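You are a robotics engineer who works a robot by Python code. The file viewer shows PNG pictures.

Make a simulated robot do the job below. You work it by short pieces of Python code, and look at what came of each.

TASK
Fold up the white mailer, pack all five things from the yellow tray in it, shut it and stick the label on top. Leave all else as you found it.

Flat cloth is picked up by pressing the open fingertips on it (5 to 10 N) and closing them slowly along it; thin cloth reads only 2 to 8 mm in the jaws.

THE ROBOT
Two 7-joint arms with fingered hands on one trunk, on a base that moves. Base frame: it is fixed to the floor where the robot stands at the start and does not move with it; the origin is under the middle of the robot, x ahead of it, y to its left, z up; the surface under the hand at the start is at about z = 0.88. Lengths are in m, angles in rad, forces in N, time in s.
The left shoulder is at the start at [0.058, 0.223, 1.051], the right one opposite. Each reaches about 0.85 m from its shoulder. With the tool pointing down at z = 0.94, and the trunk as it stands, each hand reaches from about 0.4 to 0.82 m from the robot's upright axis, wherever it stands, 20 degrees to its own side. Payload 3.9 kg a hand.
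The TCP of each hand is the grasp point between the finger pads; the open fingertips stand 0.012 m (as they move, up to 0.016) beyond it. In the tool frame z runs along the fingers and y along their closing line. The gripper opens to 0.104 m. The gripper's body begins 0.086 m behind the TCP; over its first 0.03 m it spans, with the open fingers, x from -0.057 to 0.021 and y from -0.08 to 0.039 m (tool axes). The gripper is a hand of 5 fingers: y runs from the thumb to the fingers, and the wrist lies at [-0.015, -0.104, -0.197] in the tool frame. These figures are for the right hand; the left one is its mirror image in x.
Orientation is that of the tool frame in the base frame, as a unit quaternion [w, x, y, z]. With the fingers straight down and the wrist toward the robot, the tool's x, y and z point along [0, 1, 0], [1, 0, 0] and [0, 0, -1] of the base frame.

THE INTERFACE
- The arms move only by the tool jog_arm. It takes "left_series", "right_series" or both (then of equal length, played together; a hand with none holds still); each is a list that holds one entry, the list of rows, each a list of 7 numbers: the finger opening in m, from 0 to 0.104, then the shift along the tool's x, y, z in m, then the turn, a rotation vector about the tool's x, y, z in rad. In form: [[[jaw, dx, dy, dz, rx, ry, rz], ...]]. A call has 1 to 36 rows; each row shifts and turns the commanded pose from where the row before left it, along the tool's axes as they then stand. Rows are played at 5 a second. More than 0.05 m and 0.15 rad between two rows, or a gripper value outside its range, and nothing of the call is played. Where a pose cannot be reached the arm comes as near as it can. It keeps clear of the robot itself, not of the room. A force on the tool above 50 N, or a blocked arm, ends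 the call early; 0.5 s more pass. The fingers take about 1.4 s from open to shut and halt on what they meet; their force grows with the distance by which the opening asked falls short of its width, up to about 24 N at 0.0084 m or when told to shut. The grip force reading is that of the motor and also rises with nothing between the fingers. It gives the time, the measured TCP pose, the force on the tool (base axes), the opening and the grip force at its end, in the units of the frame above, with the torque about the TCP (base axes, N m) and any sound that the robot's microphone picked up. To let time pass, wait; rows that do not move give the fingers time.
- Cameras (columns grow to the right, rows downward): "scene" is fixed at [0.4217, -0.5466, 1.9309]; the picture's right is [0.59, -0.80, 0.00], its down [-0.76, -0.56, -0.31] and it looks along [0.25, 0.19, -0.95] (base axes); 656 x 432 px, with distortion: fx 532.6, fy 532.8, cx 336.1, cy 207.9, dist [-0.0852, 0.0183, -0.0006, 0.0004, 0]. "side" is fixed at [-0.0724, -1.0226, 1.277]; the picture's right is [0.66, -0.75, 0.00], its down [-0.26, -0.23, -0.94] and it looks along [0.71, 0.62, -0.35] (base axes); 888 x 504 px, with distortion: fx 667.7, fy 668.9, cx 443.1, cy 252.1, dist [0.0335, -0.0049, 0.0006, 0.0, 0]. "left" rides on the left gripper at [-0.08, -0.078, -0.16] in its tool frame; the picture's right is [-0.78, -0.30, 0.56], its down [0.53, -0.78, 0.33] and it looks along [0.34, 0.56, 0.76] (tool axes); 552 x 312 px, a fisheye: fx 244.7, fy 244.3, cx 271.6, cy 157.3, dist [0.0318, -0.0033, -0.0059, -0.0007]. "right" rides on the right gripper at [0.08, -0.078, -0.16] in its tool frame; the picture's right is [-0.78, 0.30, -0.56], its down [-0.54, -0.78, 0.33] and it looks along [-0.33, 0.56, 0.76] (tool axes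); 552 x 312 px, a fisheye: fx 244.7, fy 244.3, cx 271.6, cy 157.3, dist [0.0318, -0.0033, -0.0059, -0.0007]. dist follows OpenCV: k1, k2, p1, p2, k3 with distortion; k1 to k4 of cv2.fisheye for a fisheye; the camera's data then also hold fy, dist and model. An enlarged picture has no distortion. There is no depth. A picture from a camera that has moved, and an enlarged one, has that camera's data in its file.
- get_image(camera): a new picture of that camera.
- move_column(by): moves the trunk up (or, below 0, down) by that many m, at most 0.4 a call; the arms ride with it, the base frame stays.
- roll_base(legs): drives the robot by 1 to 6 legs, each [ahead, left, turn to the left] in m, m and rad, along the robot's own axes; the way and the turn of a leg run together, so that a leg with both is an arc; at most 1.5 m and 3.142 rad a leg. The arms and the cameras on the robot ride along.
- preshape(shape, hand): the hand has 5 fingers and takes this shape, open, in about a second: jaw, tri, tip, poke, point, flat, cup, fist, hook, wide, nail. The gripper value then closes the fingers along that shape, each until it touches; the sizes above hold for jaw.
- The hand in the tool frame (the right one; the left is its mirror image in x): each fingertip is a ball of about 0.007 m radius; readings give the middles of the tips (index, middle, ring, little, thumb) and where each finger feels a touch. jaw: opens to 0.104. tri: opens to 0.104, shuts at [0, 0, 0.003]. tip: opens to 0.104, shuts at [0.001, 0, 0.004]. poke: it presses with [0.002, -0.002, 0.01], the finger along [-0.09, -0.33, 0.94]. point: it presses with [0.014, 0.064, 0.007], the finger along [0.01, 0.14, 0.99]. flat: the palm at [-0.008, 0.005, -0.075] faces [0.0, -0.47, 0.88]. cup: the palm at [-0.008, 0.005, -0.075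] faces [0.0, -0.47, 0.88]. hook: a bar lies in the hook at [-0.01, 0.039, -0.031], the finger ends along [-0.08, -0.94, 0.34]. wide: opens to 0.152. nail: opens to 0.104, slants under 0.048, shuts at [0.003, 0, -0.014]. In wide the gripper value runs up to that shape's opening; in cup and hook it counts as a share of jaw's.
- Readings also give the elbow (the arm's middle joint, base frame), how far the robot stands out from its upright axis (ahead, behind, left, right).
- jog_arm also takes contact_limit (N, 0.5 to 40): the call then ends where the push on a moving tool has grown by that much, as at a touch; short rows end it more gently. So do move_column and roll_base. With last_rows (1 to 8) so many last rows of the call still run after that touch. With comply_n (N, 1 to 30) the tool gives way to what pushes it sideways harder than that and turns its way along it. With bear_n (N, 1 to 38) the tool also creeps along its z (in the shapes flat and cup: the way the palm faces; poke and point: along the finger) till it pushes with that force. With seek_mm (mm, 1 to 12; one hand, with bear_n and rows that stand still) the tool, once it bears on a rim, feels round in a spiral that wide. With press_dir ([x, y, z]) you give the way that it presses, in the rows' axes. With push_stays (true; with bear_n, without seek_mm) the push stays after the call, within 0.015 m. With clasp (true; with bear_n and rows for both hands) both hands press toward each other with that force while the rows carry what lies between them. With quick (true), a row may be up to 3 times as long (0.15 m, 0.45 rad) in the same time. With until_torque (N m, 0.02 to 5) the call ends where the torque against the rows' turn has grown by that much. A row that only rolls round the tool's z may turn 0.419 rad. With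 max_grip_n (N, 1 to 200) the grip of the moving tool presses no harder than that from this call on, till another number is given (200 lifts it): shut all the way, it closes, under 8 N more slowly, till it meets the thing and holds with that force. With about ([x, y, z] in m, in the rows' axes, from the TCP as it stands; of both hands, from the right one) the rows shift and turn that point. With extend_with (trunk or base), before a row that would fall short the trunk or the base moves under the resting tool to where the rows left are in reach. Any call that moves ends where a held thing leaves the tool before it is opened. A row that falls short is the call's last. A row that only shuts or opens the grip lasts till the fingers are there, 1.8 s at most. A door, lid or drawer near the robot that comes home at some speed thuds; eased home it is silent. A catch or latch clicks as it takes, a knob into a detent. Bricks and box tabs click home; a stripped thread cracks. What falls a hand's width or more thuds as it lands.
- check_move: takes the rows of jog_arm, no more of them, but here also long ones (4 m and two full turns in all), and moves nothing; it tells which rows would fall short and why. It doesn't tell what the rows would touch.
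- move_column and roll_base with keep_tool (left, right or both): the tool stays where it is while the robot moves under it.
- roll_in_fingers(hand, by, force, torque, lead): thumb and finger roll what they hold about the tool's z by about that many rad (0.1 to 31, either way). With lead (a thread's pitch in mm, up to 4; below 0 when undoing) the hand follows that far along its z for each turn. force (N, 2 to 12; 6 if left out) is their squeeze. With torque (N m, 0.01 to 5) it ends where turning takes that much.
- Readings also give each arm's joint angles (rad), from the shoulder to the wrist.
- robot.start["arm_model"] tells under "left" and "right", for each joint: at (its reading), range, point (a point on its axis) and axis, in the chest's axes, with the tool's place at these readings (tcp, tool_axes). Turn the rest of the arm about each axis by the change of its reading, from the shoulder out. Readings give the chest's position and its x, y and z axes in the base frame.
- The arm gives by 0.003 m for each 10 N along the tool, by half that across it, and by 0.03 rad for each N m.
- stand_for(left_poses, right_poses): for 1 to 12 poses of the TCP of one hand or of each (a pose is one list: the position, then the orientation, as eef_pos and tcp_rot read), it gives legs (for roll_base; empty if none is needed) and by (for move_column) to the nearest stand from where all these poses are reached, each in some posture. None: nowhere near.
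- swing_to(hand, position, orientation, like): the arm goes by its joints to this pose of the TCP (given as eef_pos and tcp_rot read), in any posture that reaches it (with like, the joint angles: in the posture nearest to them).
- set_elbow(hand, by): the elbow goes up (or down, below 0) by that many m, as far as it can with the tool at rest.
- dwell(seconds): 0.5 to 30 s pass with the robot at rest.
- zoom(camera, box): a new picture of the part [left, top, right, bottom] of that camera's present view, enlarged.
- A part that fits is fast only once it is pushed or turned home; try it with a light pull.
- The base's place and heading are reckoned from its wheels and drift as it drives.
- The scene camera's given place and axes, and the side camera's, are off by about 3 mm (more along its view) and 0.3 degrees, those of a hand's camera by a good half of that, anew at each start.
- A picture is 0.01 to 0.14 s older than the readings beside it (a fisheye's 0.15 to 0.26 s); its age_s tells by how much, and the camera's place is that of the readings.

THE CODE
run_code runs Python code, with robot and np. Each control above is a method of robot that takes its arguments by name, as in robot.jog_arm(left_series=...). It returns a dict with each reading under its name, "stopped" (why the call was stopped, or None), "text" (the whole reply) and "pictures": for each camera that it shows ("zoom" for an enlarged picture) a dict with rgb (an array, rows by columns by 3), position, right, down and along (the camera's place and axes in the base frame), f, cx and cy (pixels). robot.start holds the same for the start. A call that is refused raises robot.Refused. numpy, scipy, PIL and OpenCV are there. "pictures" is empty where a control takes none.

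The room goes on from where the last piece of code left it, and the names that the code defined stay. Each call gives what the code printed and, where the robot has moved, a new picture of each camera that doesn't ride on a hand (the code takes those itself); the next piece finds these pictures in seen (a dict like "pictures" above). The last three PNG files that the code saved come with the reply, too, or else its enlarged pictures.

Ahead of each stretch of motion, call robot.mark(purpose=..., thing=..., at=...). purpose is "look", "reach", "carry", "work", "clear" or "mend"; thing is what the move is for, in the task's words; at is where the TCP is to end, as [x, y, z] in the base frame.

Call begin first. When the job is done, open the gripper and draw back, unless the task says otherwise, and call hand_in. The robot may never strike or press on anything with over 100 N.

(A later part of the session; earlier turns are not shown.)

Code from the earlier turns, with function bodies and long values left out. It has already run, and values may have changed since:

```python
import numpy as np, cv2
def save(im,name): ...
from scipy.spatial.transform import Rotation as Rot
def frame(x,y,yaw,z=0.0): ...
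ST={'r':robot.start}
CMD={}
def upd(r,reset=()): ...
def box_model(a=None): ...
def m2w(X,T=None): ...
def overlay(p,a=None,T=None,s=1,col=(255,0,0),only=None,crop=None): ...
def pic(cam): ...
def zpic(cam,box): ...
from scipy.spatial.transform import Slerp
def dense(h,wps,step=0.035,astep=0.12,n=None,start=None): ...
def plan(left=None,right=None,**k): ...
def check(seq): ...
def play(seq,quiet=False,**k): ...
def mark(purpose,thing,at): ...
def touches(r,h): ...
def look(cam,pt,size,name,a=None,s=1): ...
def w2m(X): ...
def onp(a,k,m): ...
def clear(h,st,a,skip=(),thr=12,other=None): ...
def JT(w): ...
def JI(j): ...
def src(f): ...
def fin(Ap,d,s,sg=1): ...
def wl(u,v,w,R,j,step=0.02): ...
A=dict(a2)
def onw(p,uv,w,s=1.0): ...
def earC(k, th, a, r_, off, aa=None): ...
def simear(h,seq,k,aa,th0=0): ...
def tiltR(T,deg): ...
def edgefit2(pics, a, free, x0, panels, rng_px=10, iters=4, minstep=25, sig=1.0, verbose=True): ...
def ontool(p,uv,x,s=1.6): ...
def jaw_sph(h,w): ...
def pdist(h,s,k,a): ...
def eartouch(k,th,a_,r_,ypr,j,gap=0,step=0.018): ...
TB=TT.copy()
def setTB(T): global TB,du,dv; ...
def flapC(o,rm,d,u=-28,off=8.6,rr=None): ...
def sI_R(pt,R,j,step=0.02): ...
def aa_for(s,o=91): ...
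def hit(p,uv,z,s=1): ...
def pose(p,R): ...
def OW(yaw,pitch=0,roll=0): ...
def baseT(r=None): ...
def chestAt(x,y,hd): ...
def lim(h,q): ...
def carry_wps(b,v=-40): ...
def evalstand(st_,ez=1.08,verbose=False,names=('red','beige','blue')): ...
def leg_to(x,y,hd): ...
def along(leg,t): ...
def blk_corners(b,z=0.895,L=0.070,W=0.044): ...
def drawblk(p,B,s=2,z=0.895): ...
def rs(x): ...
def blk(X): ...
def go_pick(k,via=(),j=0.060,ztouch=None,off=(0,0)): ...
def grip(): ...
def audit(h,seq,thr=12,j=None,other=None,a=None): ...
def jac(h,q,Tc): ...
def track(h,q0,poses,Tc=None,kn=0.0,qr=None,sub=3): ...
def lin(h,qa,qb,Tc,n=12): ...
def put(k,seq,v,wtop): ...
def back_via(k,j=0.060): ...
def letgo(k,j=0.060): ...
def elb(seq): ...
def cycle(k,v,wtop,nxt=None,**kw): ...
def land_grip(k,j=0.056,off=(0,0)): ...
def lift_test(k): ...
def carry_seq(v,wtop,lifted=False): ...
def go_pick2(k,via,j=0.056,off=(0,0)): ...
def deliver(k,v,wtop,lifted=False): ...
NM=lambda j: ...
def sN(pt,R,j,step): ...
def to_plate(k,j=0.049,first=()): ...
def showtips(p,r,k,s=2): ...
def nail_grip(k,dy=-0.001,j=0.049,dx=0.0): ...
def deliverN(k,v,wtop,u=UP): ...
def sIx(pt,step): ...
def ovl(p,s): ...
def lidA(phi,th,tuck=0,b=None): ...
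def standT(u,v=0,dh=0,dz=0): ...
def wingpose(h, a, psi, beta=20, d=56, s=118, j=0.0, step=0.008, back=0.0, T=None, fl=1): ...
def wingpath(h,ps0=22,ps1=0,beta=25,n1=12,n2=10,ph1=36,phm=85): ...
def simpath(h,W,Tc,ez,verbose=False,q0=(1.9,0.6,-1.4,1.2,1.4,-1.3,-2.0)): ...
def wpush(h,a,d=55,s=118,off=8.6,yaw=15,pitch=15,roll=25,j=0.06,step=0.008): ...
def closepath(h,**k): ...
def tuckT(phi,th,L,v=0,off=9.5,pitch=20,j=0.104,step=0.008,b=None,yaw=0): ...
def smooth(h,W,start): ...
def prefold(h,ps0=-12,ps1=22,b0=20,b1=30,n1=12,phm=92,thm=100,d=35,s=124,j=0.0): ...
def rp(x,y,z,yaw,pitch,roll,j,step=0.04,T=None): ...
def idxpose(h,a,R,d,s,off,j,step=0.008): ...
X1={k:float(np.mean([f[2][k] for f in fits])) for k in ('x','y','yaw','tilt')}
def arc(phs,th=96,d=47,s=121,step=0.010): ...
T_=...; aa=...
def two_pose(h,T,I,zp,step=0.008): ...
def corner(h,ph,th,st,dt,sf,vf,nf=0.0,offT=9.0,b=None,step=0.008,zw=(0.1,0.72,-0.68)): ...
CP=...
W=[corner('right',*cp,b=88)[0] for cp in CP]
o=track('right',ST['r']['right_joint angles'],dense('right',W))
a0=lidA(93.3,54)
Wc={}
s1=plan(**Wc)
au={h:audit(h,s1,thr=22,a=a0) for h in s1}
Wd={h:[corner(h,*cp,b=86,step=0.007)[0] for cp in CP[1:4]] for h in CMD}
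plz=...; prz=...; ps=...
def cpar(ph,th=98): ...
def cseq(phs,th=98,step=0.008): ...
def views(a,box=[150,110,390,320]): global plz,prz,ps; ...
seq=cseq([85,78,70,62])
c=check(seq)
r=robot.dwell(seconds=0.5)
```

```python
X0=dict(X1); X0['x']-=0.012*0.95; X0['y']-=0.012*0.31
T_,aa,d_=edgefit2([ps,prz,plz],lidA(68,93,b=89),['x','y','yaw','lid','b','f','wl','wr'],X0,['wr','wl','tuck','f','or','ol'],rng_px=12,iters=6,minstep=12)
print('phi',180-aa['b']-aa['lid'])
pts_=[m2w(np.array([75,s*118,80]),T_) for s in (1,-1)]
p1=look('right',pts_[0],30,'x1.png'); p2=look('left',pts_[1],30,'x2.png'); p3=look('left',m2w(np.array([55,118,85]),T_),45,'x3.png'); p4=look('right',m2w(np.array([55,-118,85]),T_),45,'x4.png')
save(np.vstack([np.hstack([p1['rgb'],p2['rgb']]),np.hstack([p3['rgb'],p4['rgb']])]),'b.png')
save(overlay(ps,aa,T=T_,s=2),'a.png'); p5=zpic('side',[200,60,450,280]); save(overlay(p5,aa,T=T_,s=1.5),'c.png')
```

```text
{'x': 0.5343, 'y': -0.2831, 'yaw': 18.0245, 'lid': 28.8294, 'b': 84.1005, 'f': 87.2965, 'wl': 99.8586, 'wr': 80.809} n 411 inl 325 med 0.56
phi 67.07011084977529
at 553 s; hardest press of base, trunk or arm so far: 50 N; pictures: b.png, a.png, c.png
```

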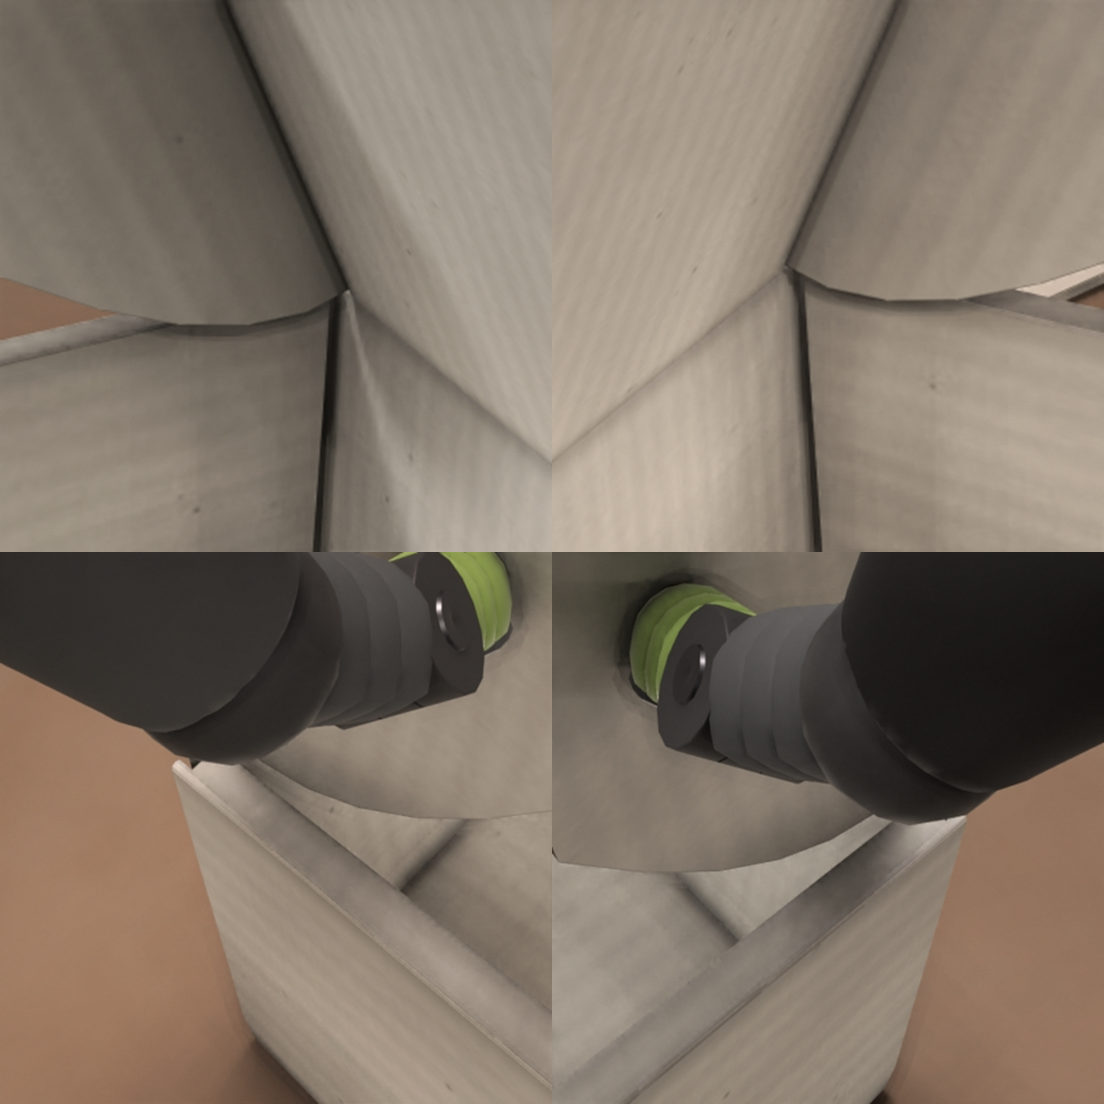

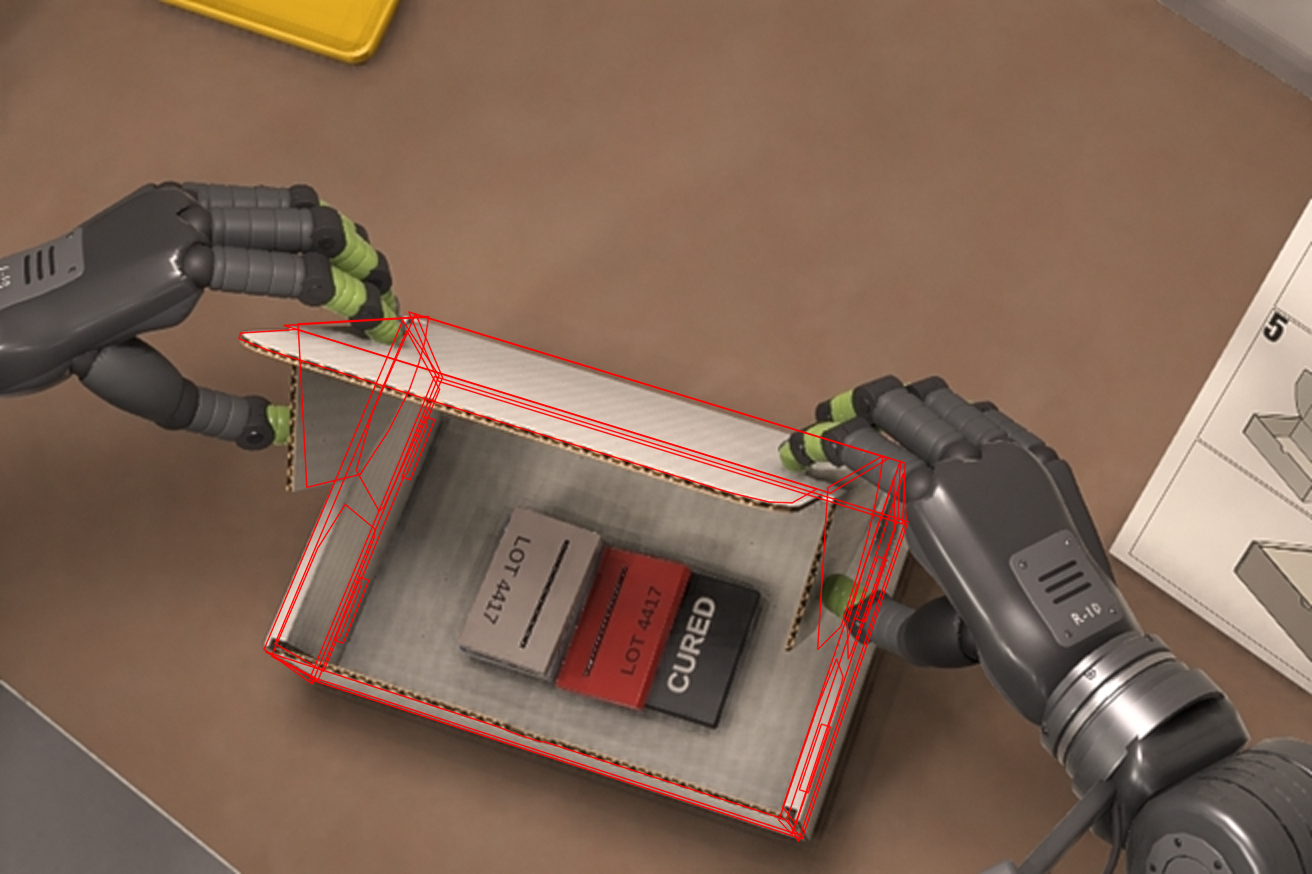

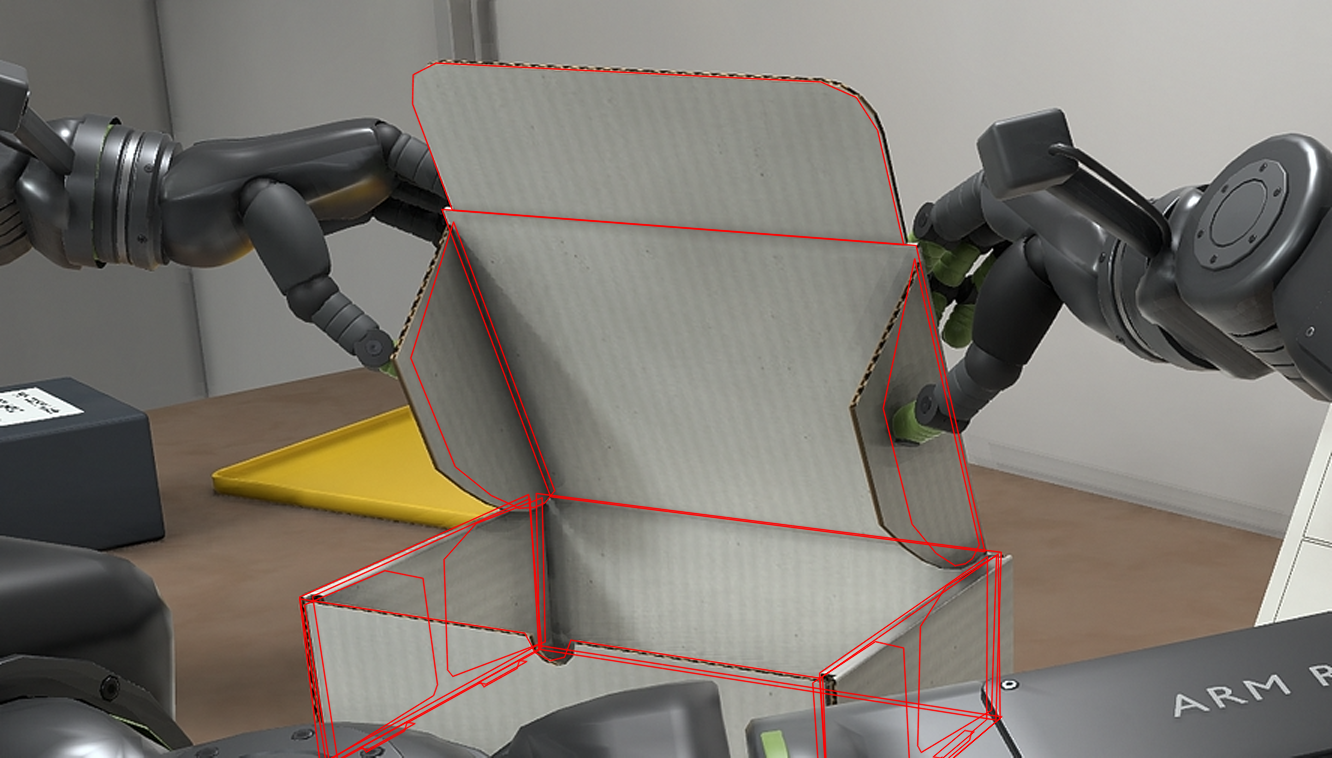

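```python
X1=dict(x=0.5358,y=-0.2849,yaw=18.0,tilt=0); setTB(frame(X1['x'],X1['y'],np.radians(X1['yaw'])))
def cpar(ph,th=97): 
    x=[36,50,65]; return (ph,th,np.interp(ph,x,[119,114,108]),np.interp(ph,x,[41,44,47]),np.interp(ph,x,[118,122,126]),89,0)
seq=plan(**{h:[corner(h,*cpar(ph),b=88,step=0.008)[0] for ph in (60,52,44,37)] for h in CMD}); c=check(seq)
print([np.round(w2m(s[0]),1) for s in seq['right'][:2]],np.round(w2m(CMD['right'][0]),1))
o=track('right',ST['r']['right_joint angles'],seq['right']); print(o[-1][1])
if o[-1][1][2]>0.99 and 'every row' in c['text']:
    mark('work','lid of the white mailer',seq['right'][-1][0])
    r=play(seq); r=robot.dwell(seconds=1); upd(r); print(touches(r,'left'),touches(r,'right'),r['left_mean force'],r['right_mean force'],r['left_elbow'],r['right_elbow'])
    a1=lidA(38,93,b=88); views(a1); p5=zpic('side',[170,100,450,310]); save(overlay(p5,a1,s=1.5),'c.png')
```

```text
8 rows; every row is in reach
left fingertips at the last pose, as now bent (base frame): [[0.504, -0.203, 1.039], [0.514, -0.19, 1.031], [0.523, -0.176, 1.028], [0.53, -0.158, 1.031], [0.462, -0.182, 0.996]]
right fingertips at the last pose, as now bent (base frame): [[0.559, -0.37, 1.038], [0.574, -0.373, 1.032], [0.589, -0.38, 1.028], [0.606, -0.391, 1.031], [0.537, -0.411, 0.996]]
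[array([  17.2, -107.1,  173.2]), array([  10.8, -107. ,  169.6])] [  24.3 -107.4  176.1]
[ 0.38742171 -0.86836265  1.03501405]
t 554.8 stopped None
  | left joints allow a turn about the tool's z of: [2.793, -0.175]
  | right joints allow a turn about the tool's z of: [0.175, -2.793]
  | hardest press of base, trunk or arm so far: 50 N
  | stops so far: 1
left uvz [ -17.4  108.9 1018. ] F [ 1.5  2.1 -0.8] w 0.0425 gf 0.1 jaw q [ 1.57  1.1  -1.27  1.84  2.42 -0.46 -0.46] cmd-meas [-1.  -1.7 -0.3] 0.3
    idx [  -3.2   89.6 1037.2] mid [   8.2  100.3 1028.5] thumb [-33.6 119.9 997.3] {'left_touch': [[-0.0065, 0.0243, 0.0069], None, None, None, [-0.0015, -0.025, 0.0086]]}
right uvz [ -18.3 -109.7 1019.1] F [ 0.6 -2.5  2.6] w 0.039 gf 1.4 jaw q [ 1.66  1.06 -1.37  1.86  2.42 -0.38 -0.44] cmd-meas [-0.1  2.6 -1.4] 0.3
    idx [  -3.9  -90.8 1038.3] mid [   6.4 -100.7 1029.4] thumb [ -33.3 -119.8  999.9] {'right_touch': [[0.0068, 0.0239, 0.0061], None, None, None, [0.0016, -0.022, 0.0086]]}
{'th': [-33.4, 113.4, 116.1]} {'idx': [-7.7, -89.7, 151.0], 'th': [-32.4, -113.1, 117.1]} [0.0, 2.13, -0.42] [1.43, -1.66, 2.35] [0.0658, 0.0801, 1.0263] [0.3895, -0.8716, 1.0383]
at 556 s; hardest press of base, trunk or arm so far: 50 N; pictures: scene, side, a.png, b.png, c.png
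```

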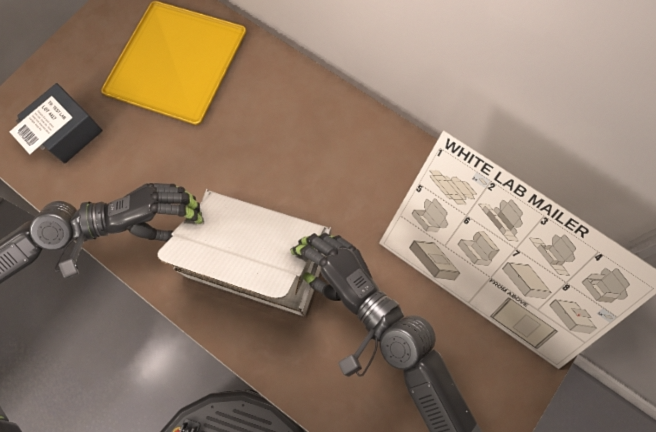

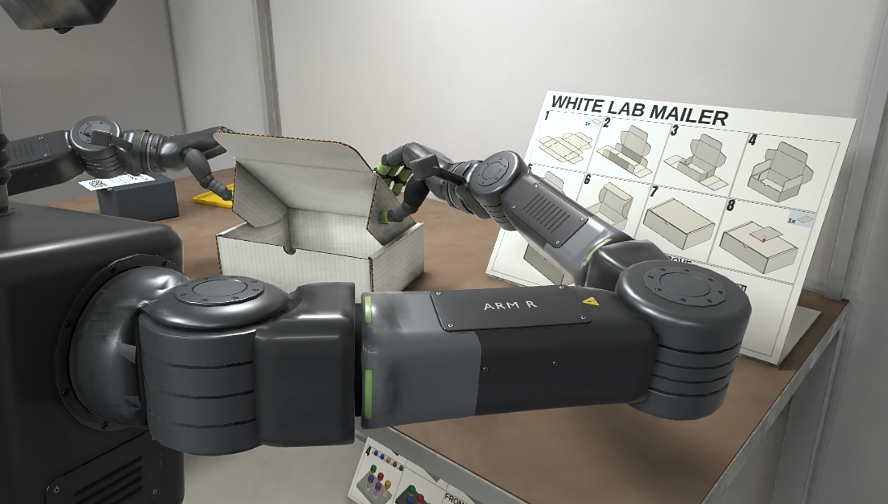

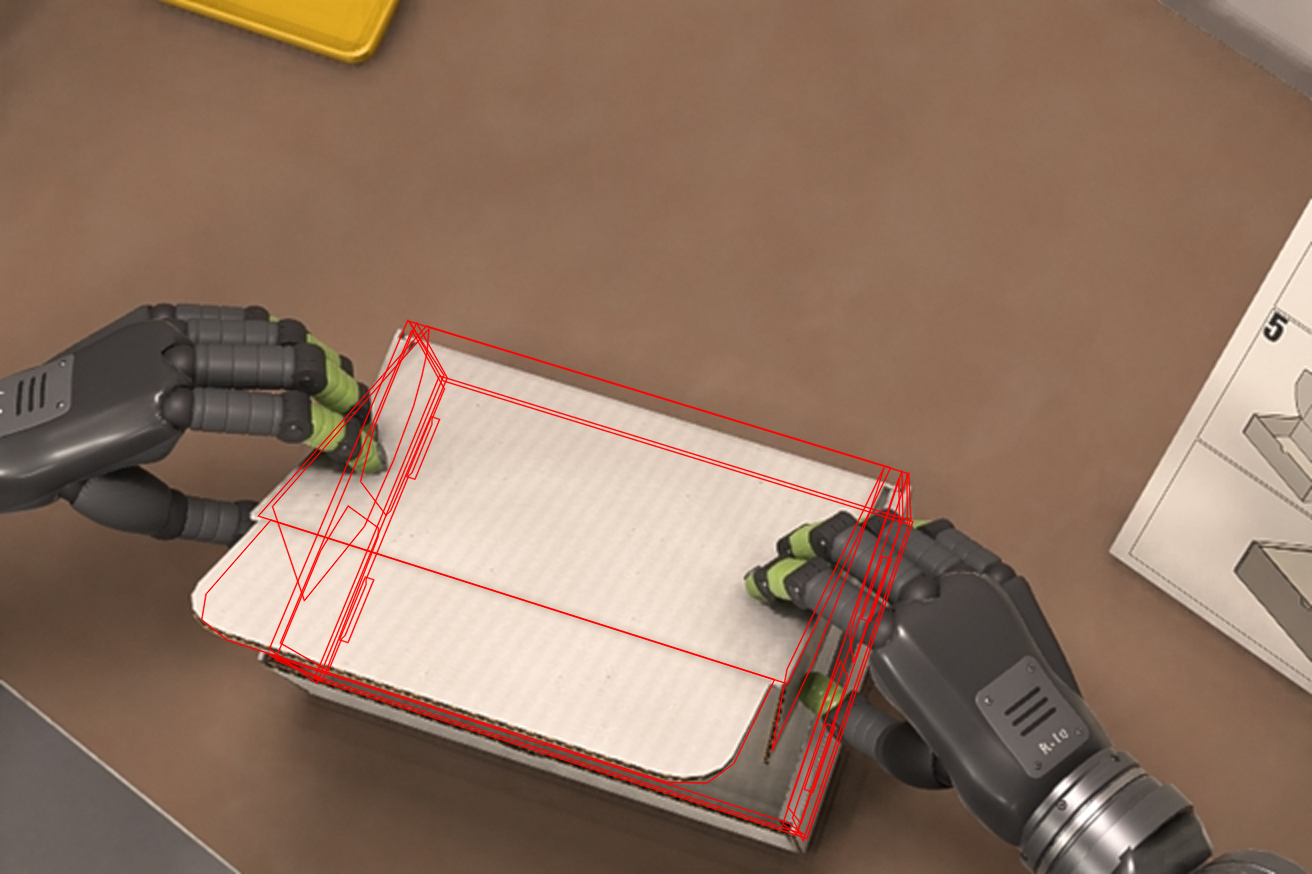

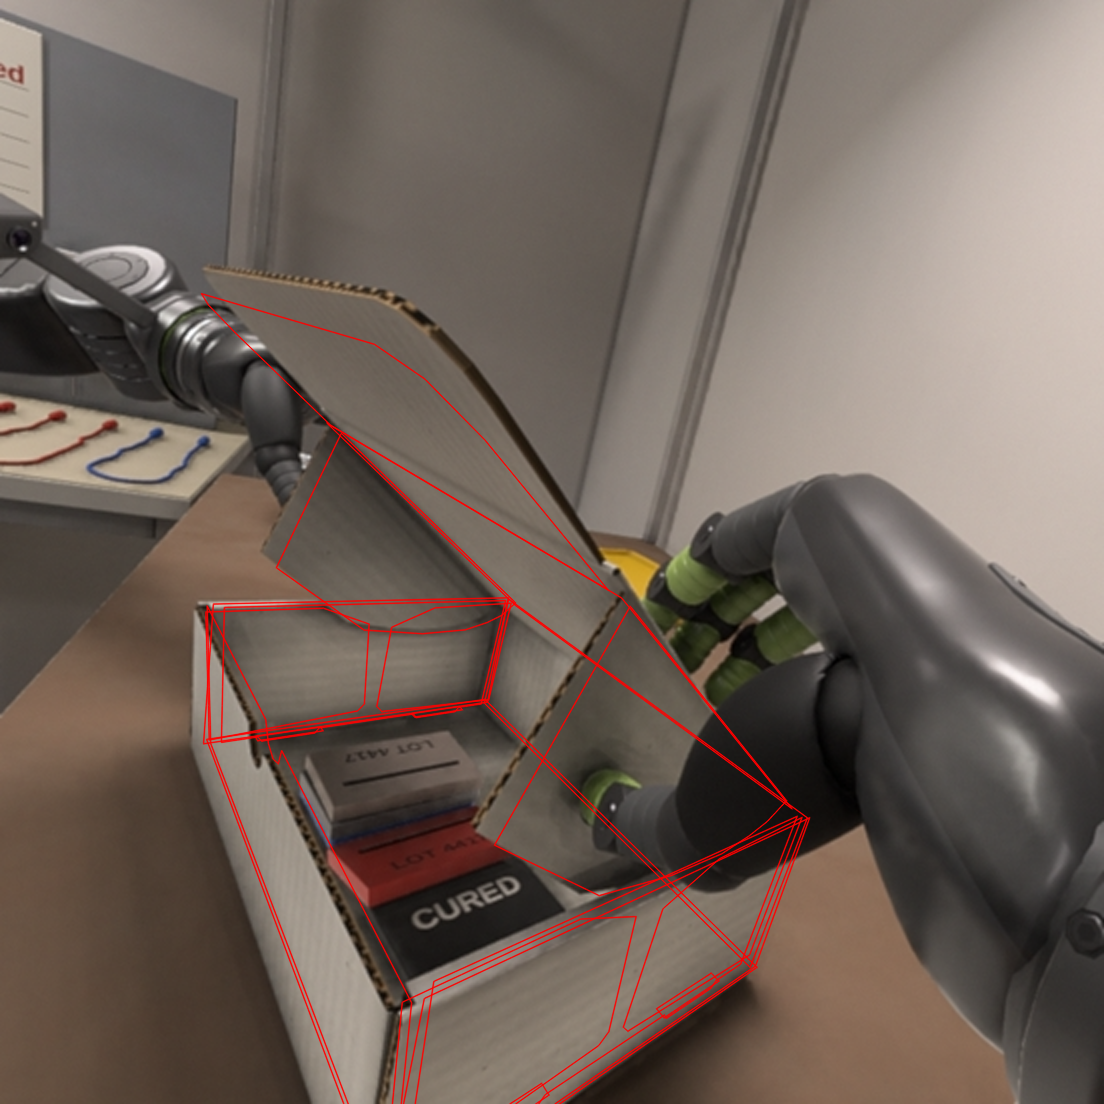

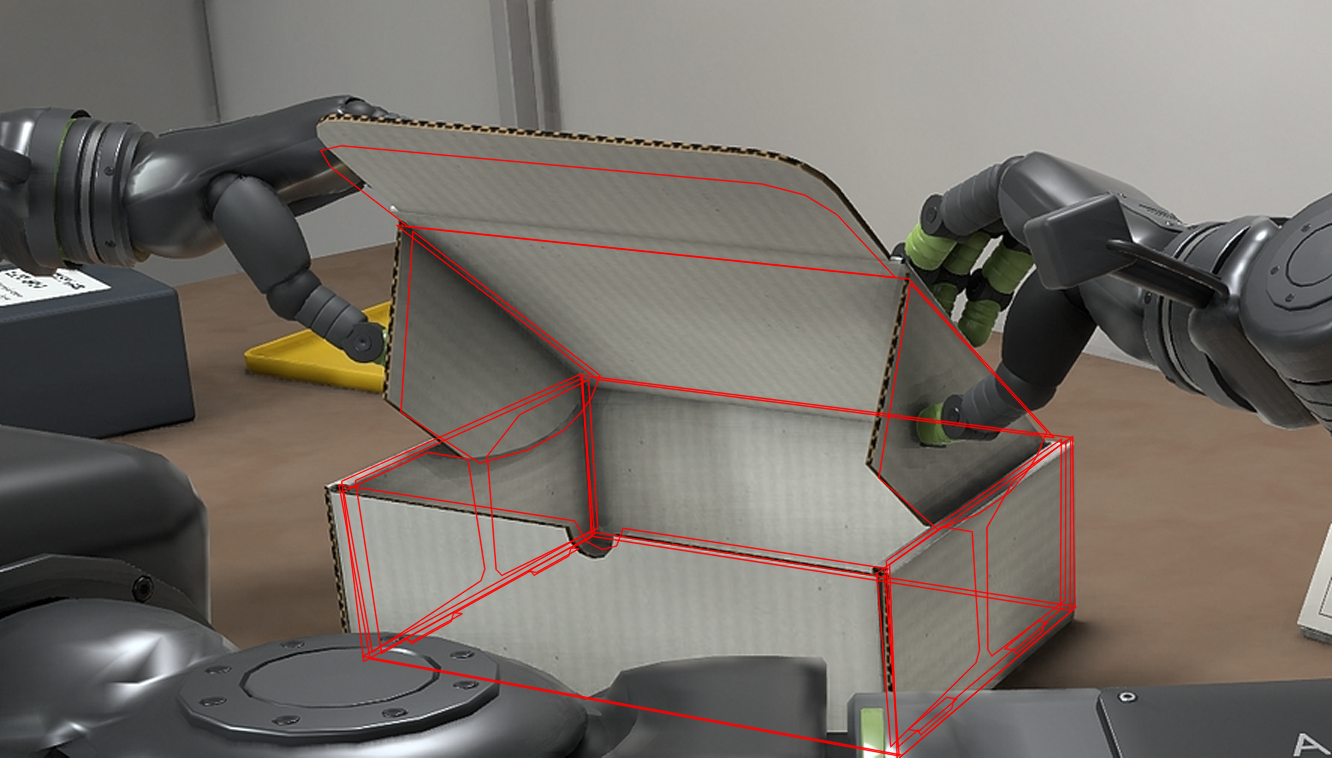

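```python
print(A)
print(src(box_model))
a=lidA(41.5,94,b=88)
ps=zpic('scene',[150,110,390,320]); pside=zpic('side',[400,150,800,420])
prz=pic('right'); plz=pic('left')
save(overlay(ps,a,s=2),'a.png'); save(overlay(pside,a,s=2),'b.png')
save(np.vstack([overlay(prz,a,s=2),overlay(plz,a,s=2)]),'c.png')
```

```text
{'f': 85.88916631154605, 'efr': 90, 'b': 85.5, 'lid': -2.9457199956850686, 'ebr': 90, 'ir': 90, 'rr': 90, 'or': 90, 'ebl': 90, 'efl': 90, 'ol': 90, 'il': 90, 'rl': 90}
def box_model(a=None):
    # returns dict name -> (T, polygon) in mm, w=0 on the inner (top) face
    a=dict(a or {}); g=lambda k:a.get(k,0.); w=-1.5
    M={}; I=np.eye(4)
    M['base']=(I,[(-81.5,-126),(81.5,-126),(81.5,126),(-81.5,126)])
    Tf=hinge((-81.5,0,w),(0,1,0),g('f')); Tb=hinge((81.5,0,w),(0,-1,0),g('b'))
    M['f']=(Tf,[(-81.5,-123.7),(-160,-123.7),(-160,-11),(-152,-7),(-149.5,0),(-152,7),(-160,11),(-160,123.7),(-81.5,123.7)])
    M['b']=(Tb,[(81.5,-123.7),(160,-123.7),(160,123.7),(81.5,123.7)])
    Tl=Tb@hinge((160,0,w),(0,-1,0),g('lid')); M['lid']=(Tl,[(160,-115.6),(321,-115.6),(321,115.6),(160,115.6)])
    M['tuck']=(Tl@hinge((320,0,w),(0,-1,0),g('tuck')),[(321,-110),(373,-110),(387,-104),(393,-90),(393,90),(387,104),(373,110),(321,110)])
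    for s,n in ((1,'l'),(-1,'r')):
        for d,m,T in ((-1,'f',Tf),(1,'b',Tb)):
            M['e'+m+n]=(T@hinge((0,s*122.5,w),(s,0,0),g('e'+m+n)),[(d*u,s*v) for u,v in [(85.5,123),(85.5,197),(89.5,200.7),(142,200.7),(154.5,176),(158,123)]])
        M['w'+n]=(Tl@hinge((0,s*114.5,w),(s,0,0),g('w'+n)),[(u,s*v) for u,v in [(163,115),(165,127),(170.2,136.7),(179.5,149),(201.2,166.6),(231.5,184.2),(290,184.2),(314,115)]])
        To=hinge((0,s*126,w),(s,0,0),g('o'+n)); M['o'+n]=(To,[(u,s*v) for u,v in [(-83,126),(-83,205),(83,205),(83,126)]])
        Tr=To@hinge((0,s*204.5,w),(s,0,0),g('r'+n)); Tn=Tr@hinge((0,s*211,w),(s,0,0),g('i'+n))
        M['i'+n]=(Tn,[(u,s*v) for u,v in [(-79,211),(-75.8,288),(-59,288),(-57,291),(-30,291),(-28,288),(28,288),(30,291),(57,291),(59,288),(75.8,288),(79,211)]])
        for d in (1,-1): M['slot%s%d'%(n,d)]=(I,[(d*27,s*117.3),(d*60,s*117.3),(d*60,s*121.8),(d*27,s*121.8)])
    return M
at 556 s; hardest press of base, trunk or arm so far: 50 N; pictures: a.png, b.png, c.png
```

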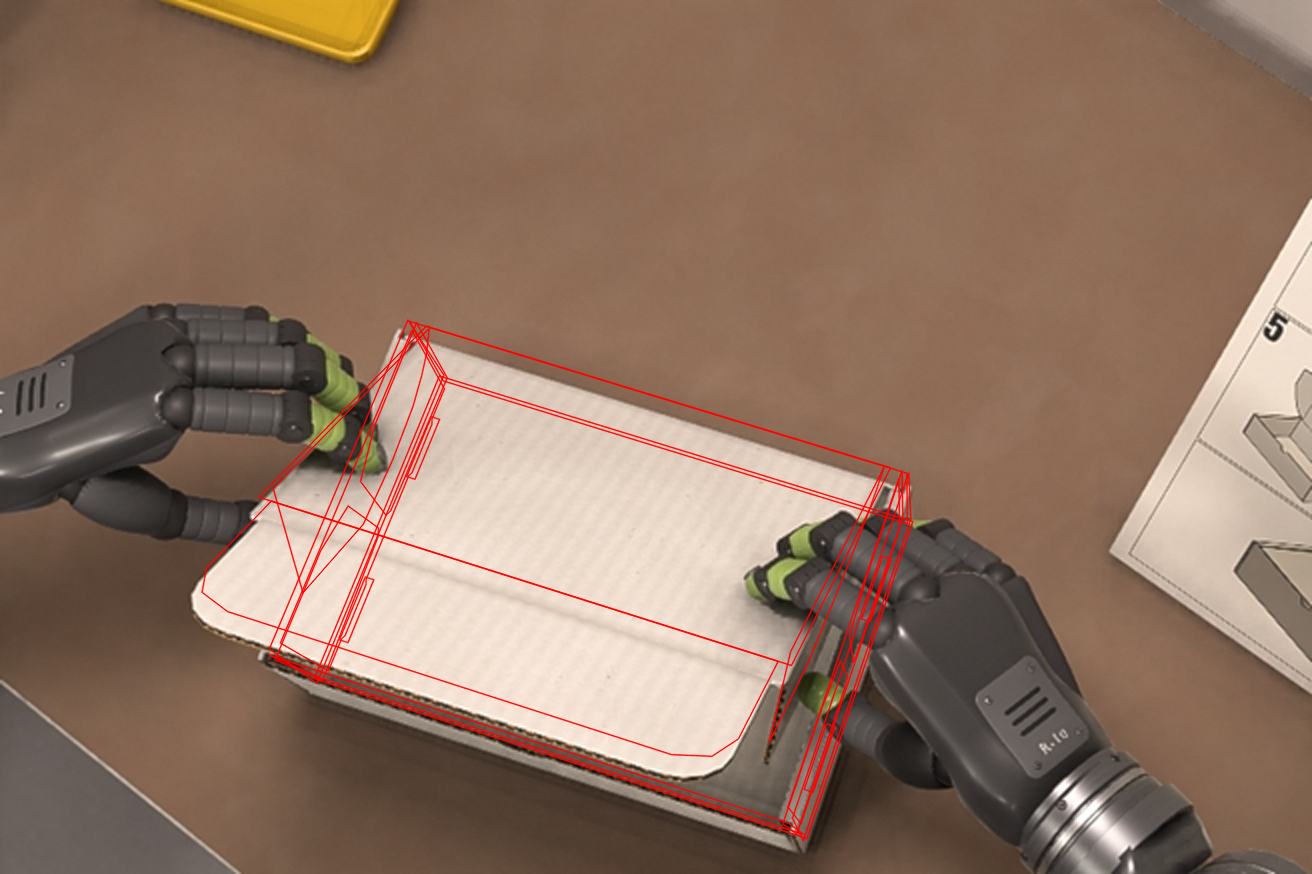

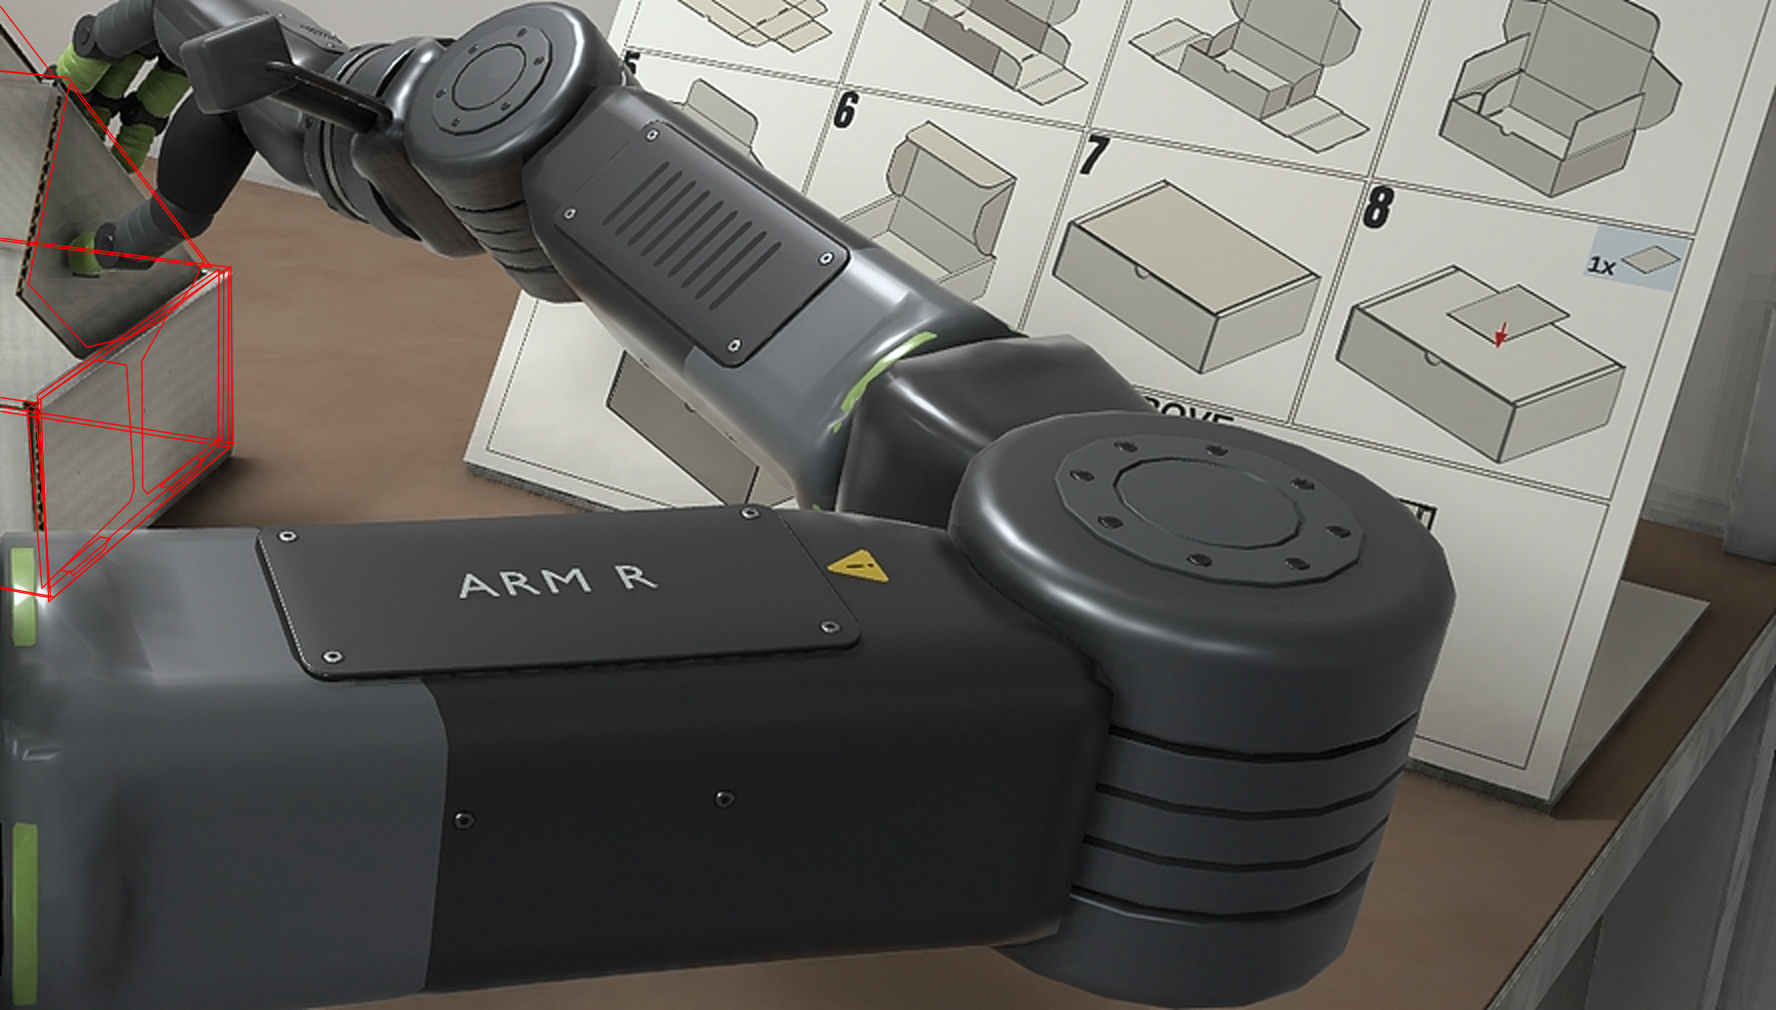

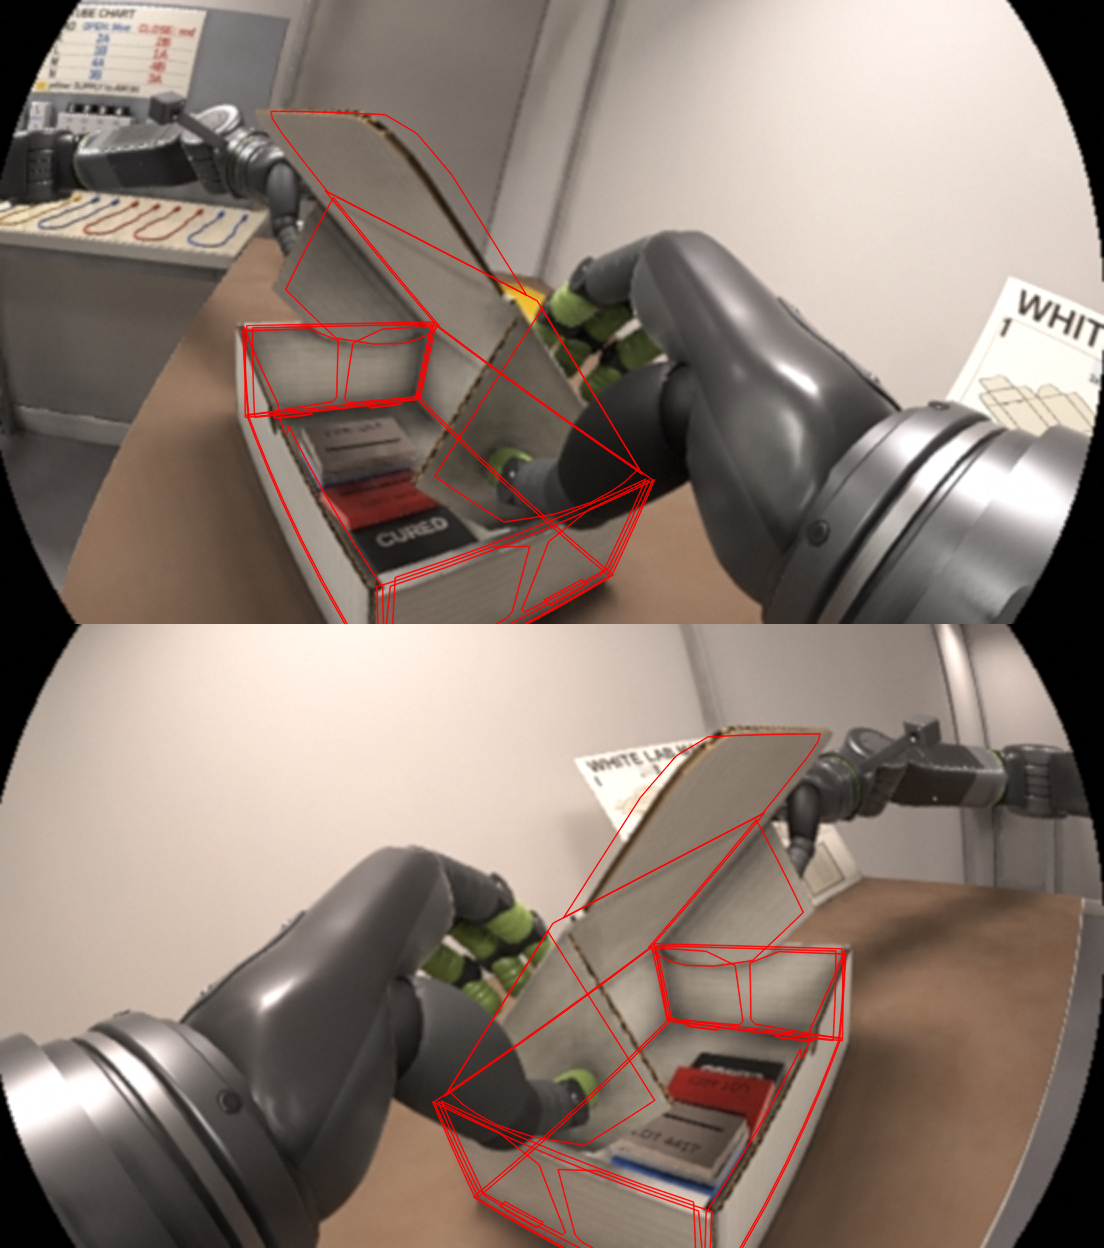

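```python
print(X1)
psd=zpic('side',[250,100,550,360])
prz=zpic('right',[100,30,400,312]); plz=zpic('left',[150,30,450,312])
x0=dict(X1); x0['x']-=0.006*np.cos(np.radians(18)); x0['y']-=0.006*np.sin(np.radians(18))
a=lidA(41.5,94,b=88)
for pics in ([ps],[ps,psd],[ps,psd,prz,plz]):
    T,aa,d=edgefit2(pics,a,['x','y','yaw','lid','tuck'],x0,['lid','tuck','f','or','ol'],rng_px=8,iters=4,minstep=20)
T0_=TB.copy(); setTB(T)
save(overlay(ps,aa,s=2),'a.png'); save(overlay(psd,aa,s=2),'b.png')
save(np.hstack([overlay(prz,aa,s=2),overlay(plz,aa,s=2)]),'c.png')
print(180-aa['lid']-aa['b'])
```

```text
{'x': 0.5358, 'y': -0.2849, 'yaw': 18.0, 'tilt': 0}
{'x': 0.5299, 'y': -0.2867, 'yaw': 18.0127, 'lid': 50.2309, 'tuck': 2.5262} n 160 inl 144 med 0.52
{'x': 0.5298, 'y': -0.2862, 'yaw': 17.9084, 'lid': 50.9134, 'tuck': 0.5688} n 340 inl 245 med 0.53
{'x': 0.53, 'y': -0.2857, 'yaw': 17.9563, 'lid': 51.1533, 'tuck': -0.0211} n 605 inl 476 med 0.88
40.84674612779639
at 556 s; hardest press of base, trunk or arm so far: 50 N; pictures: a.png, b.png
```

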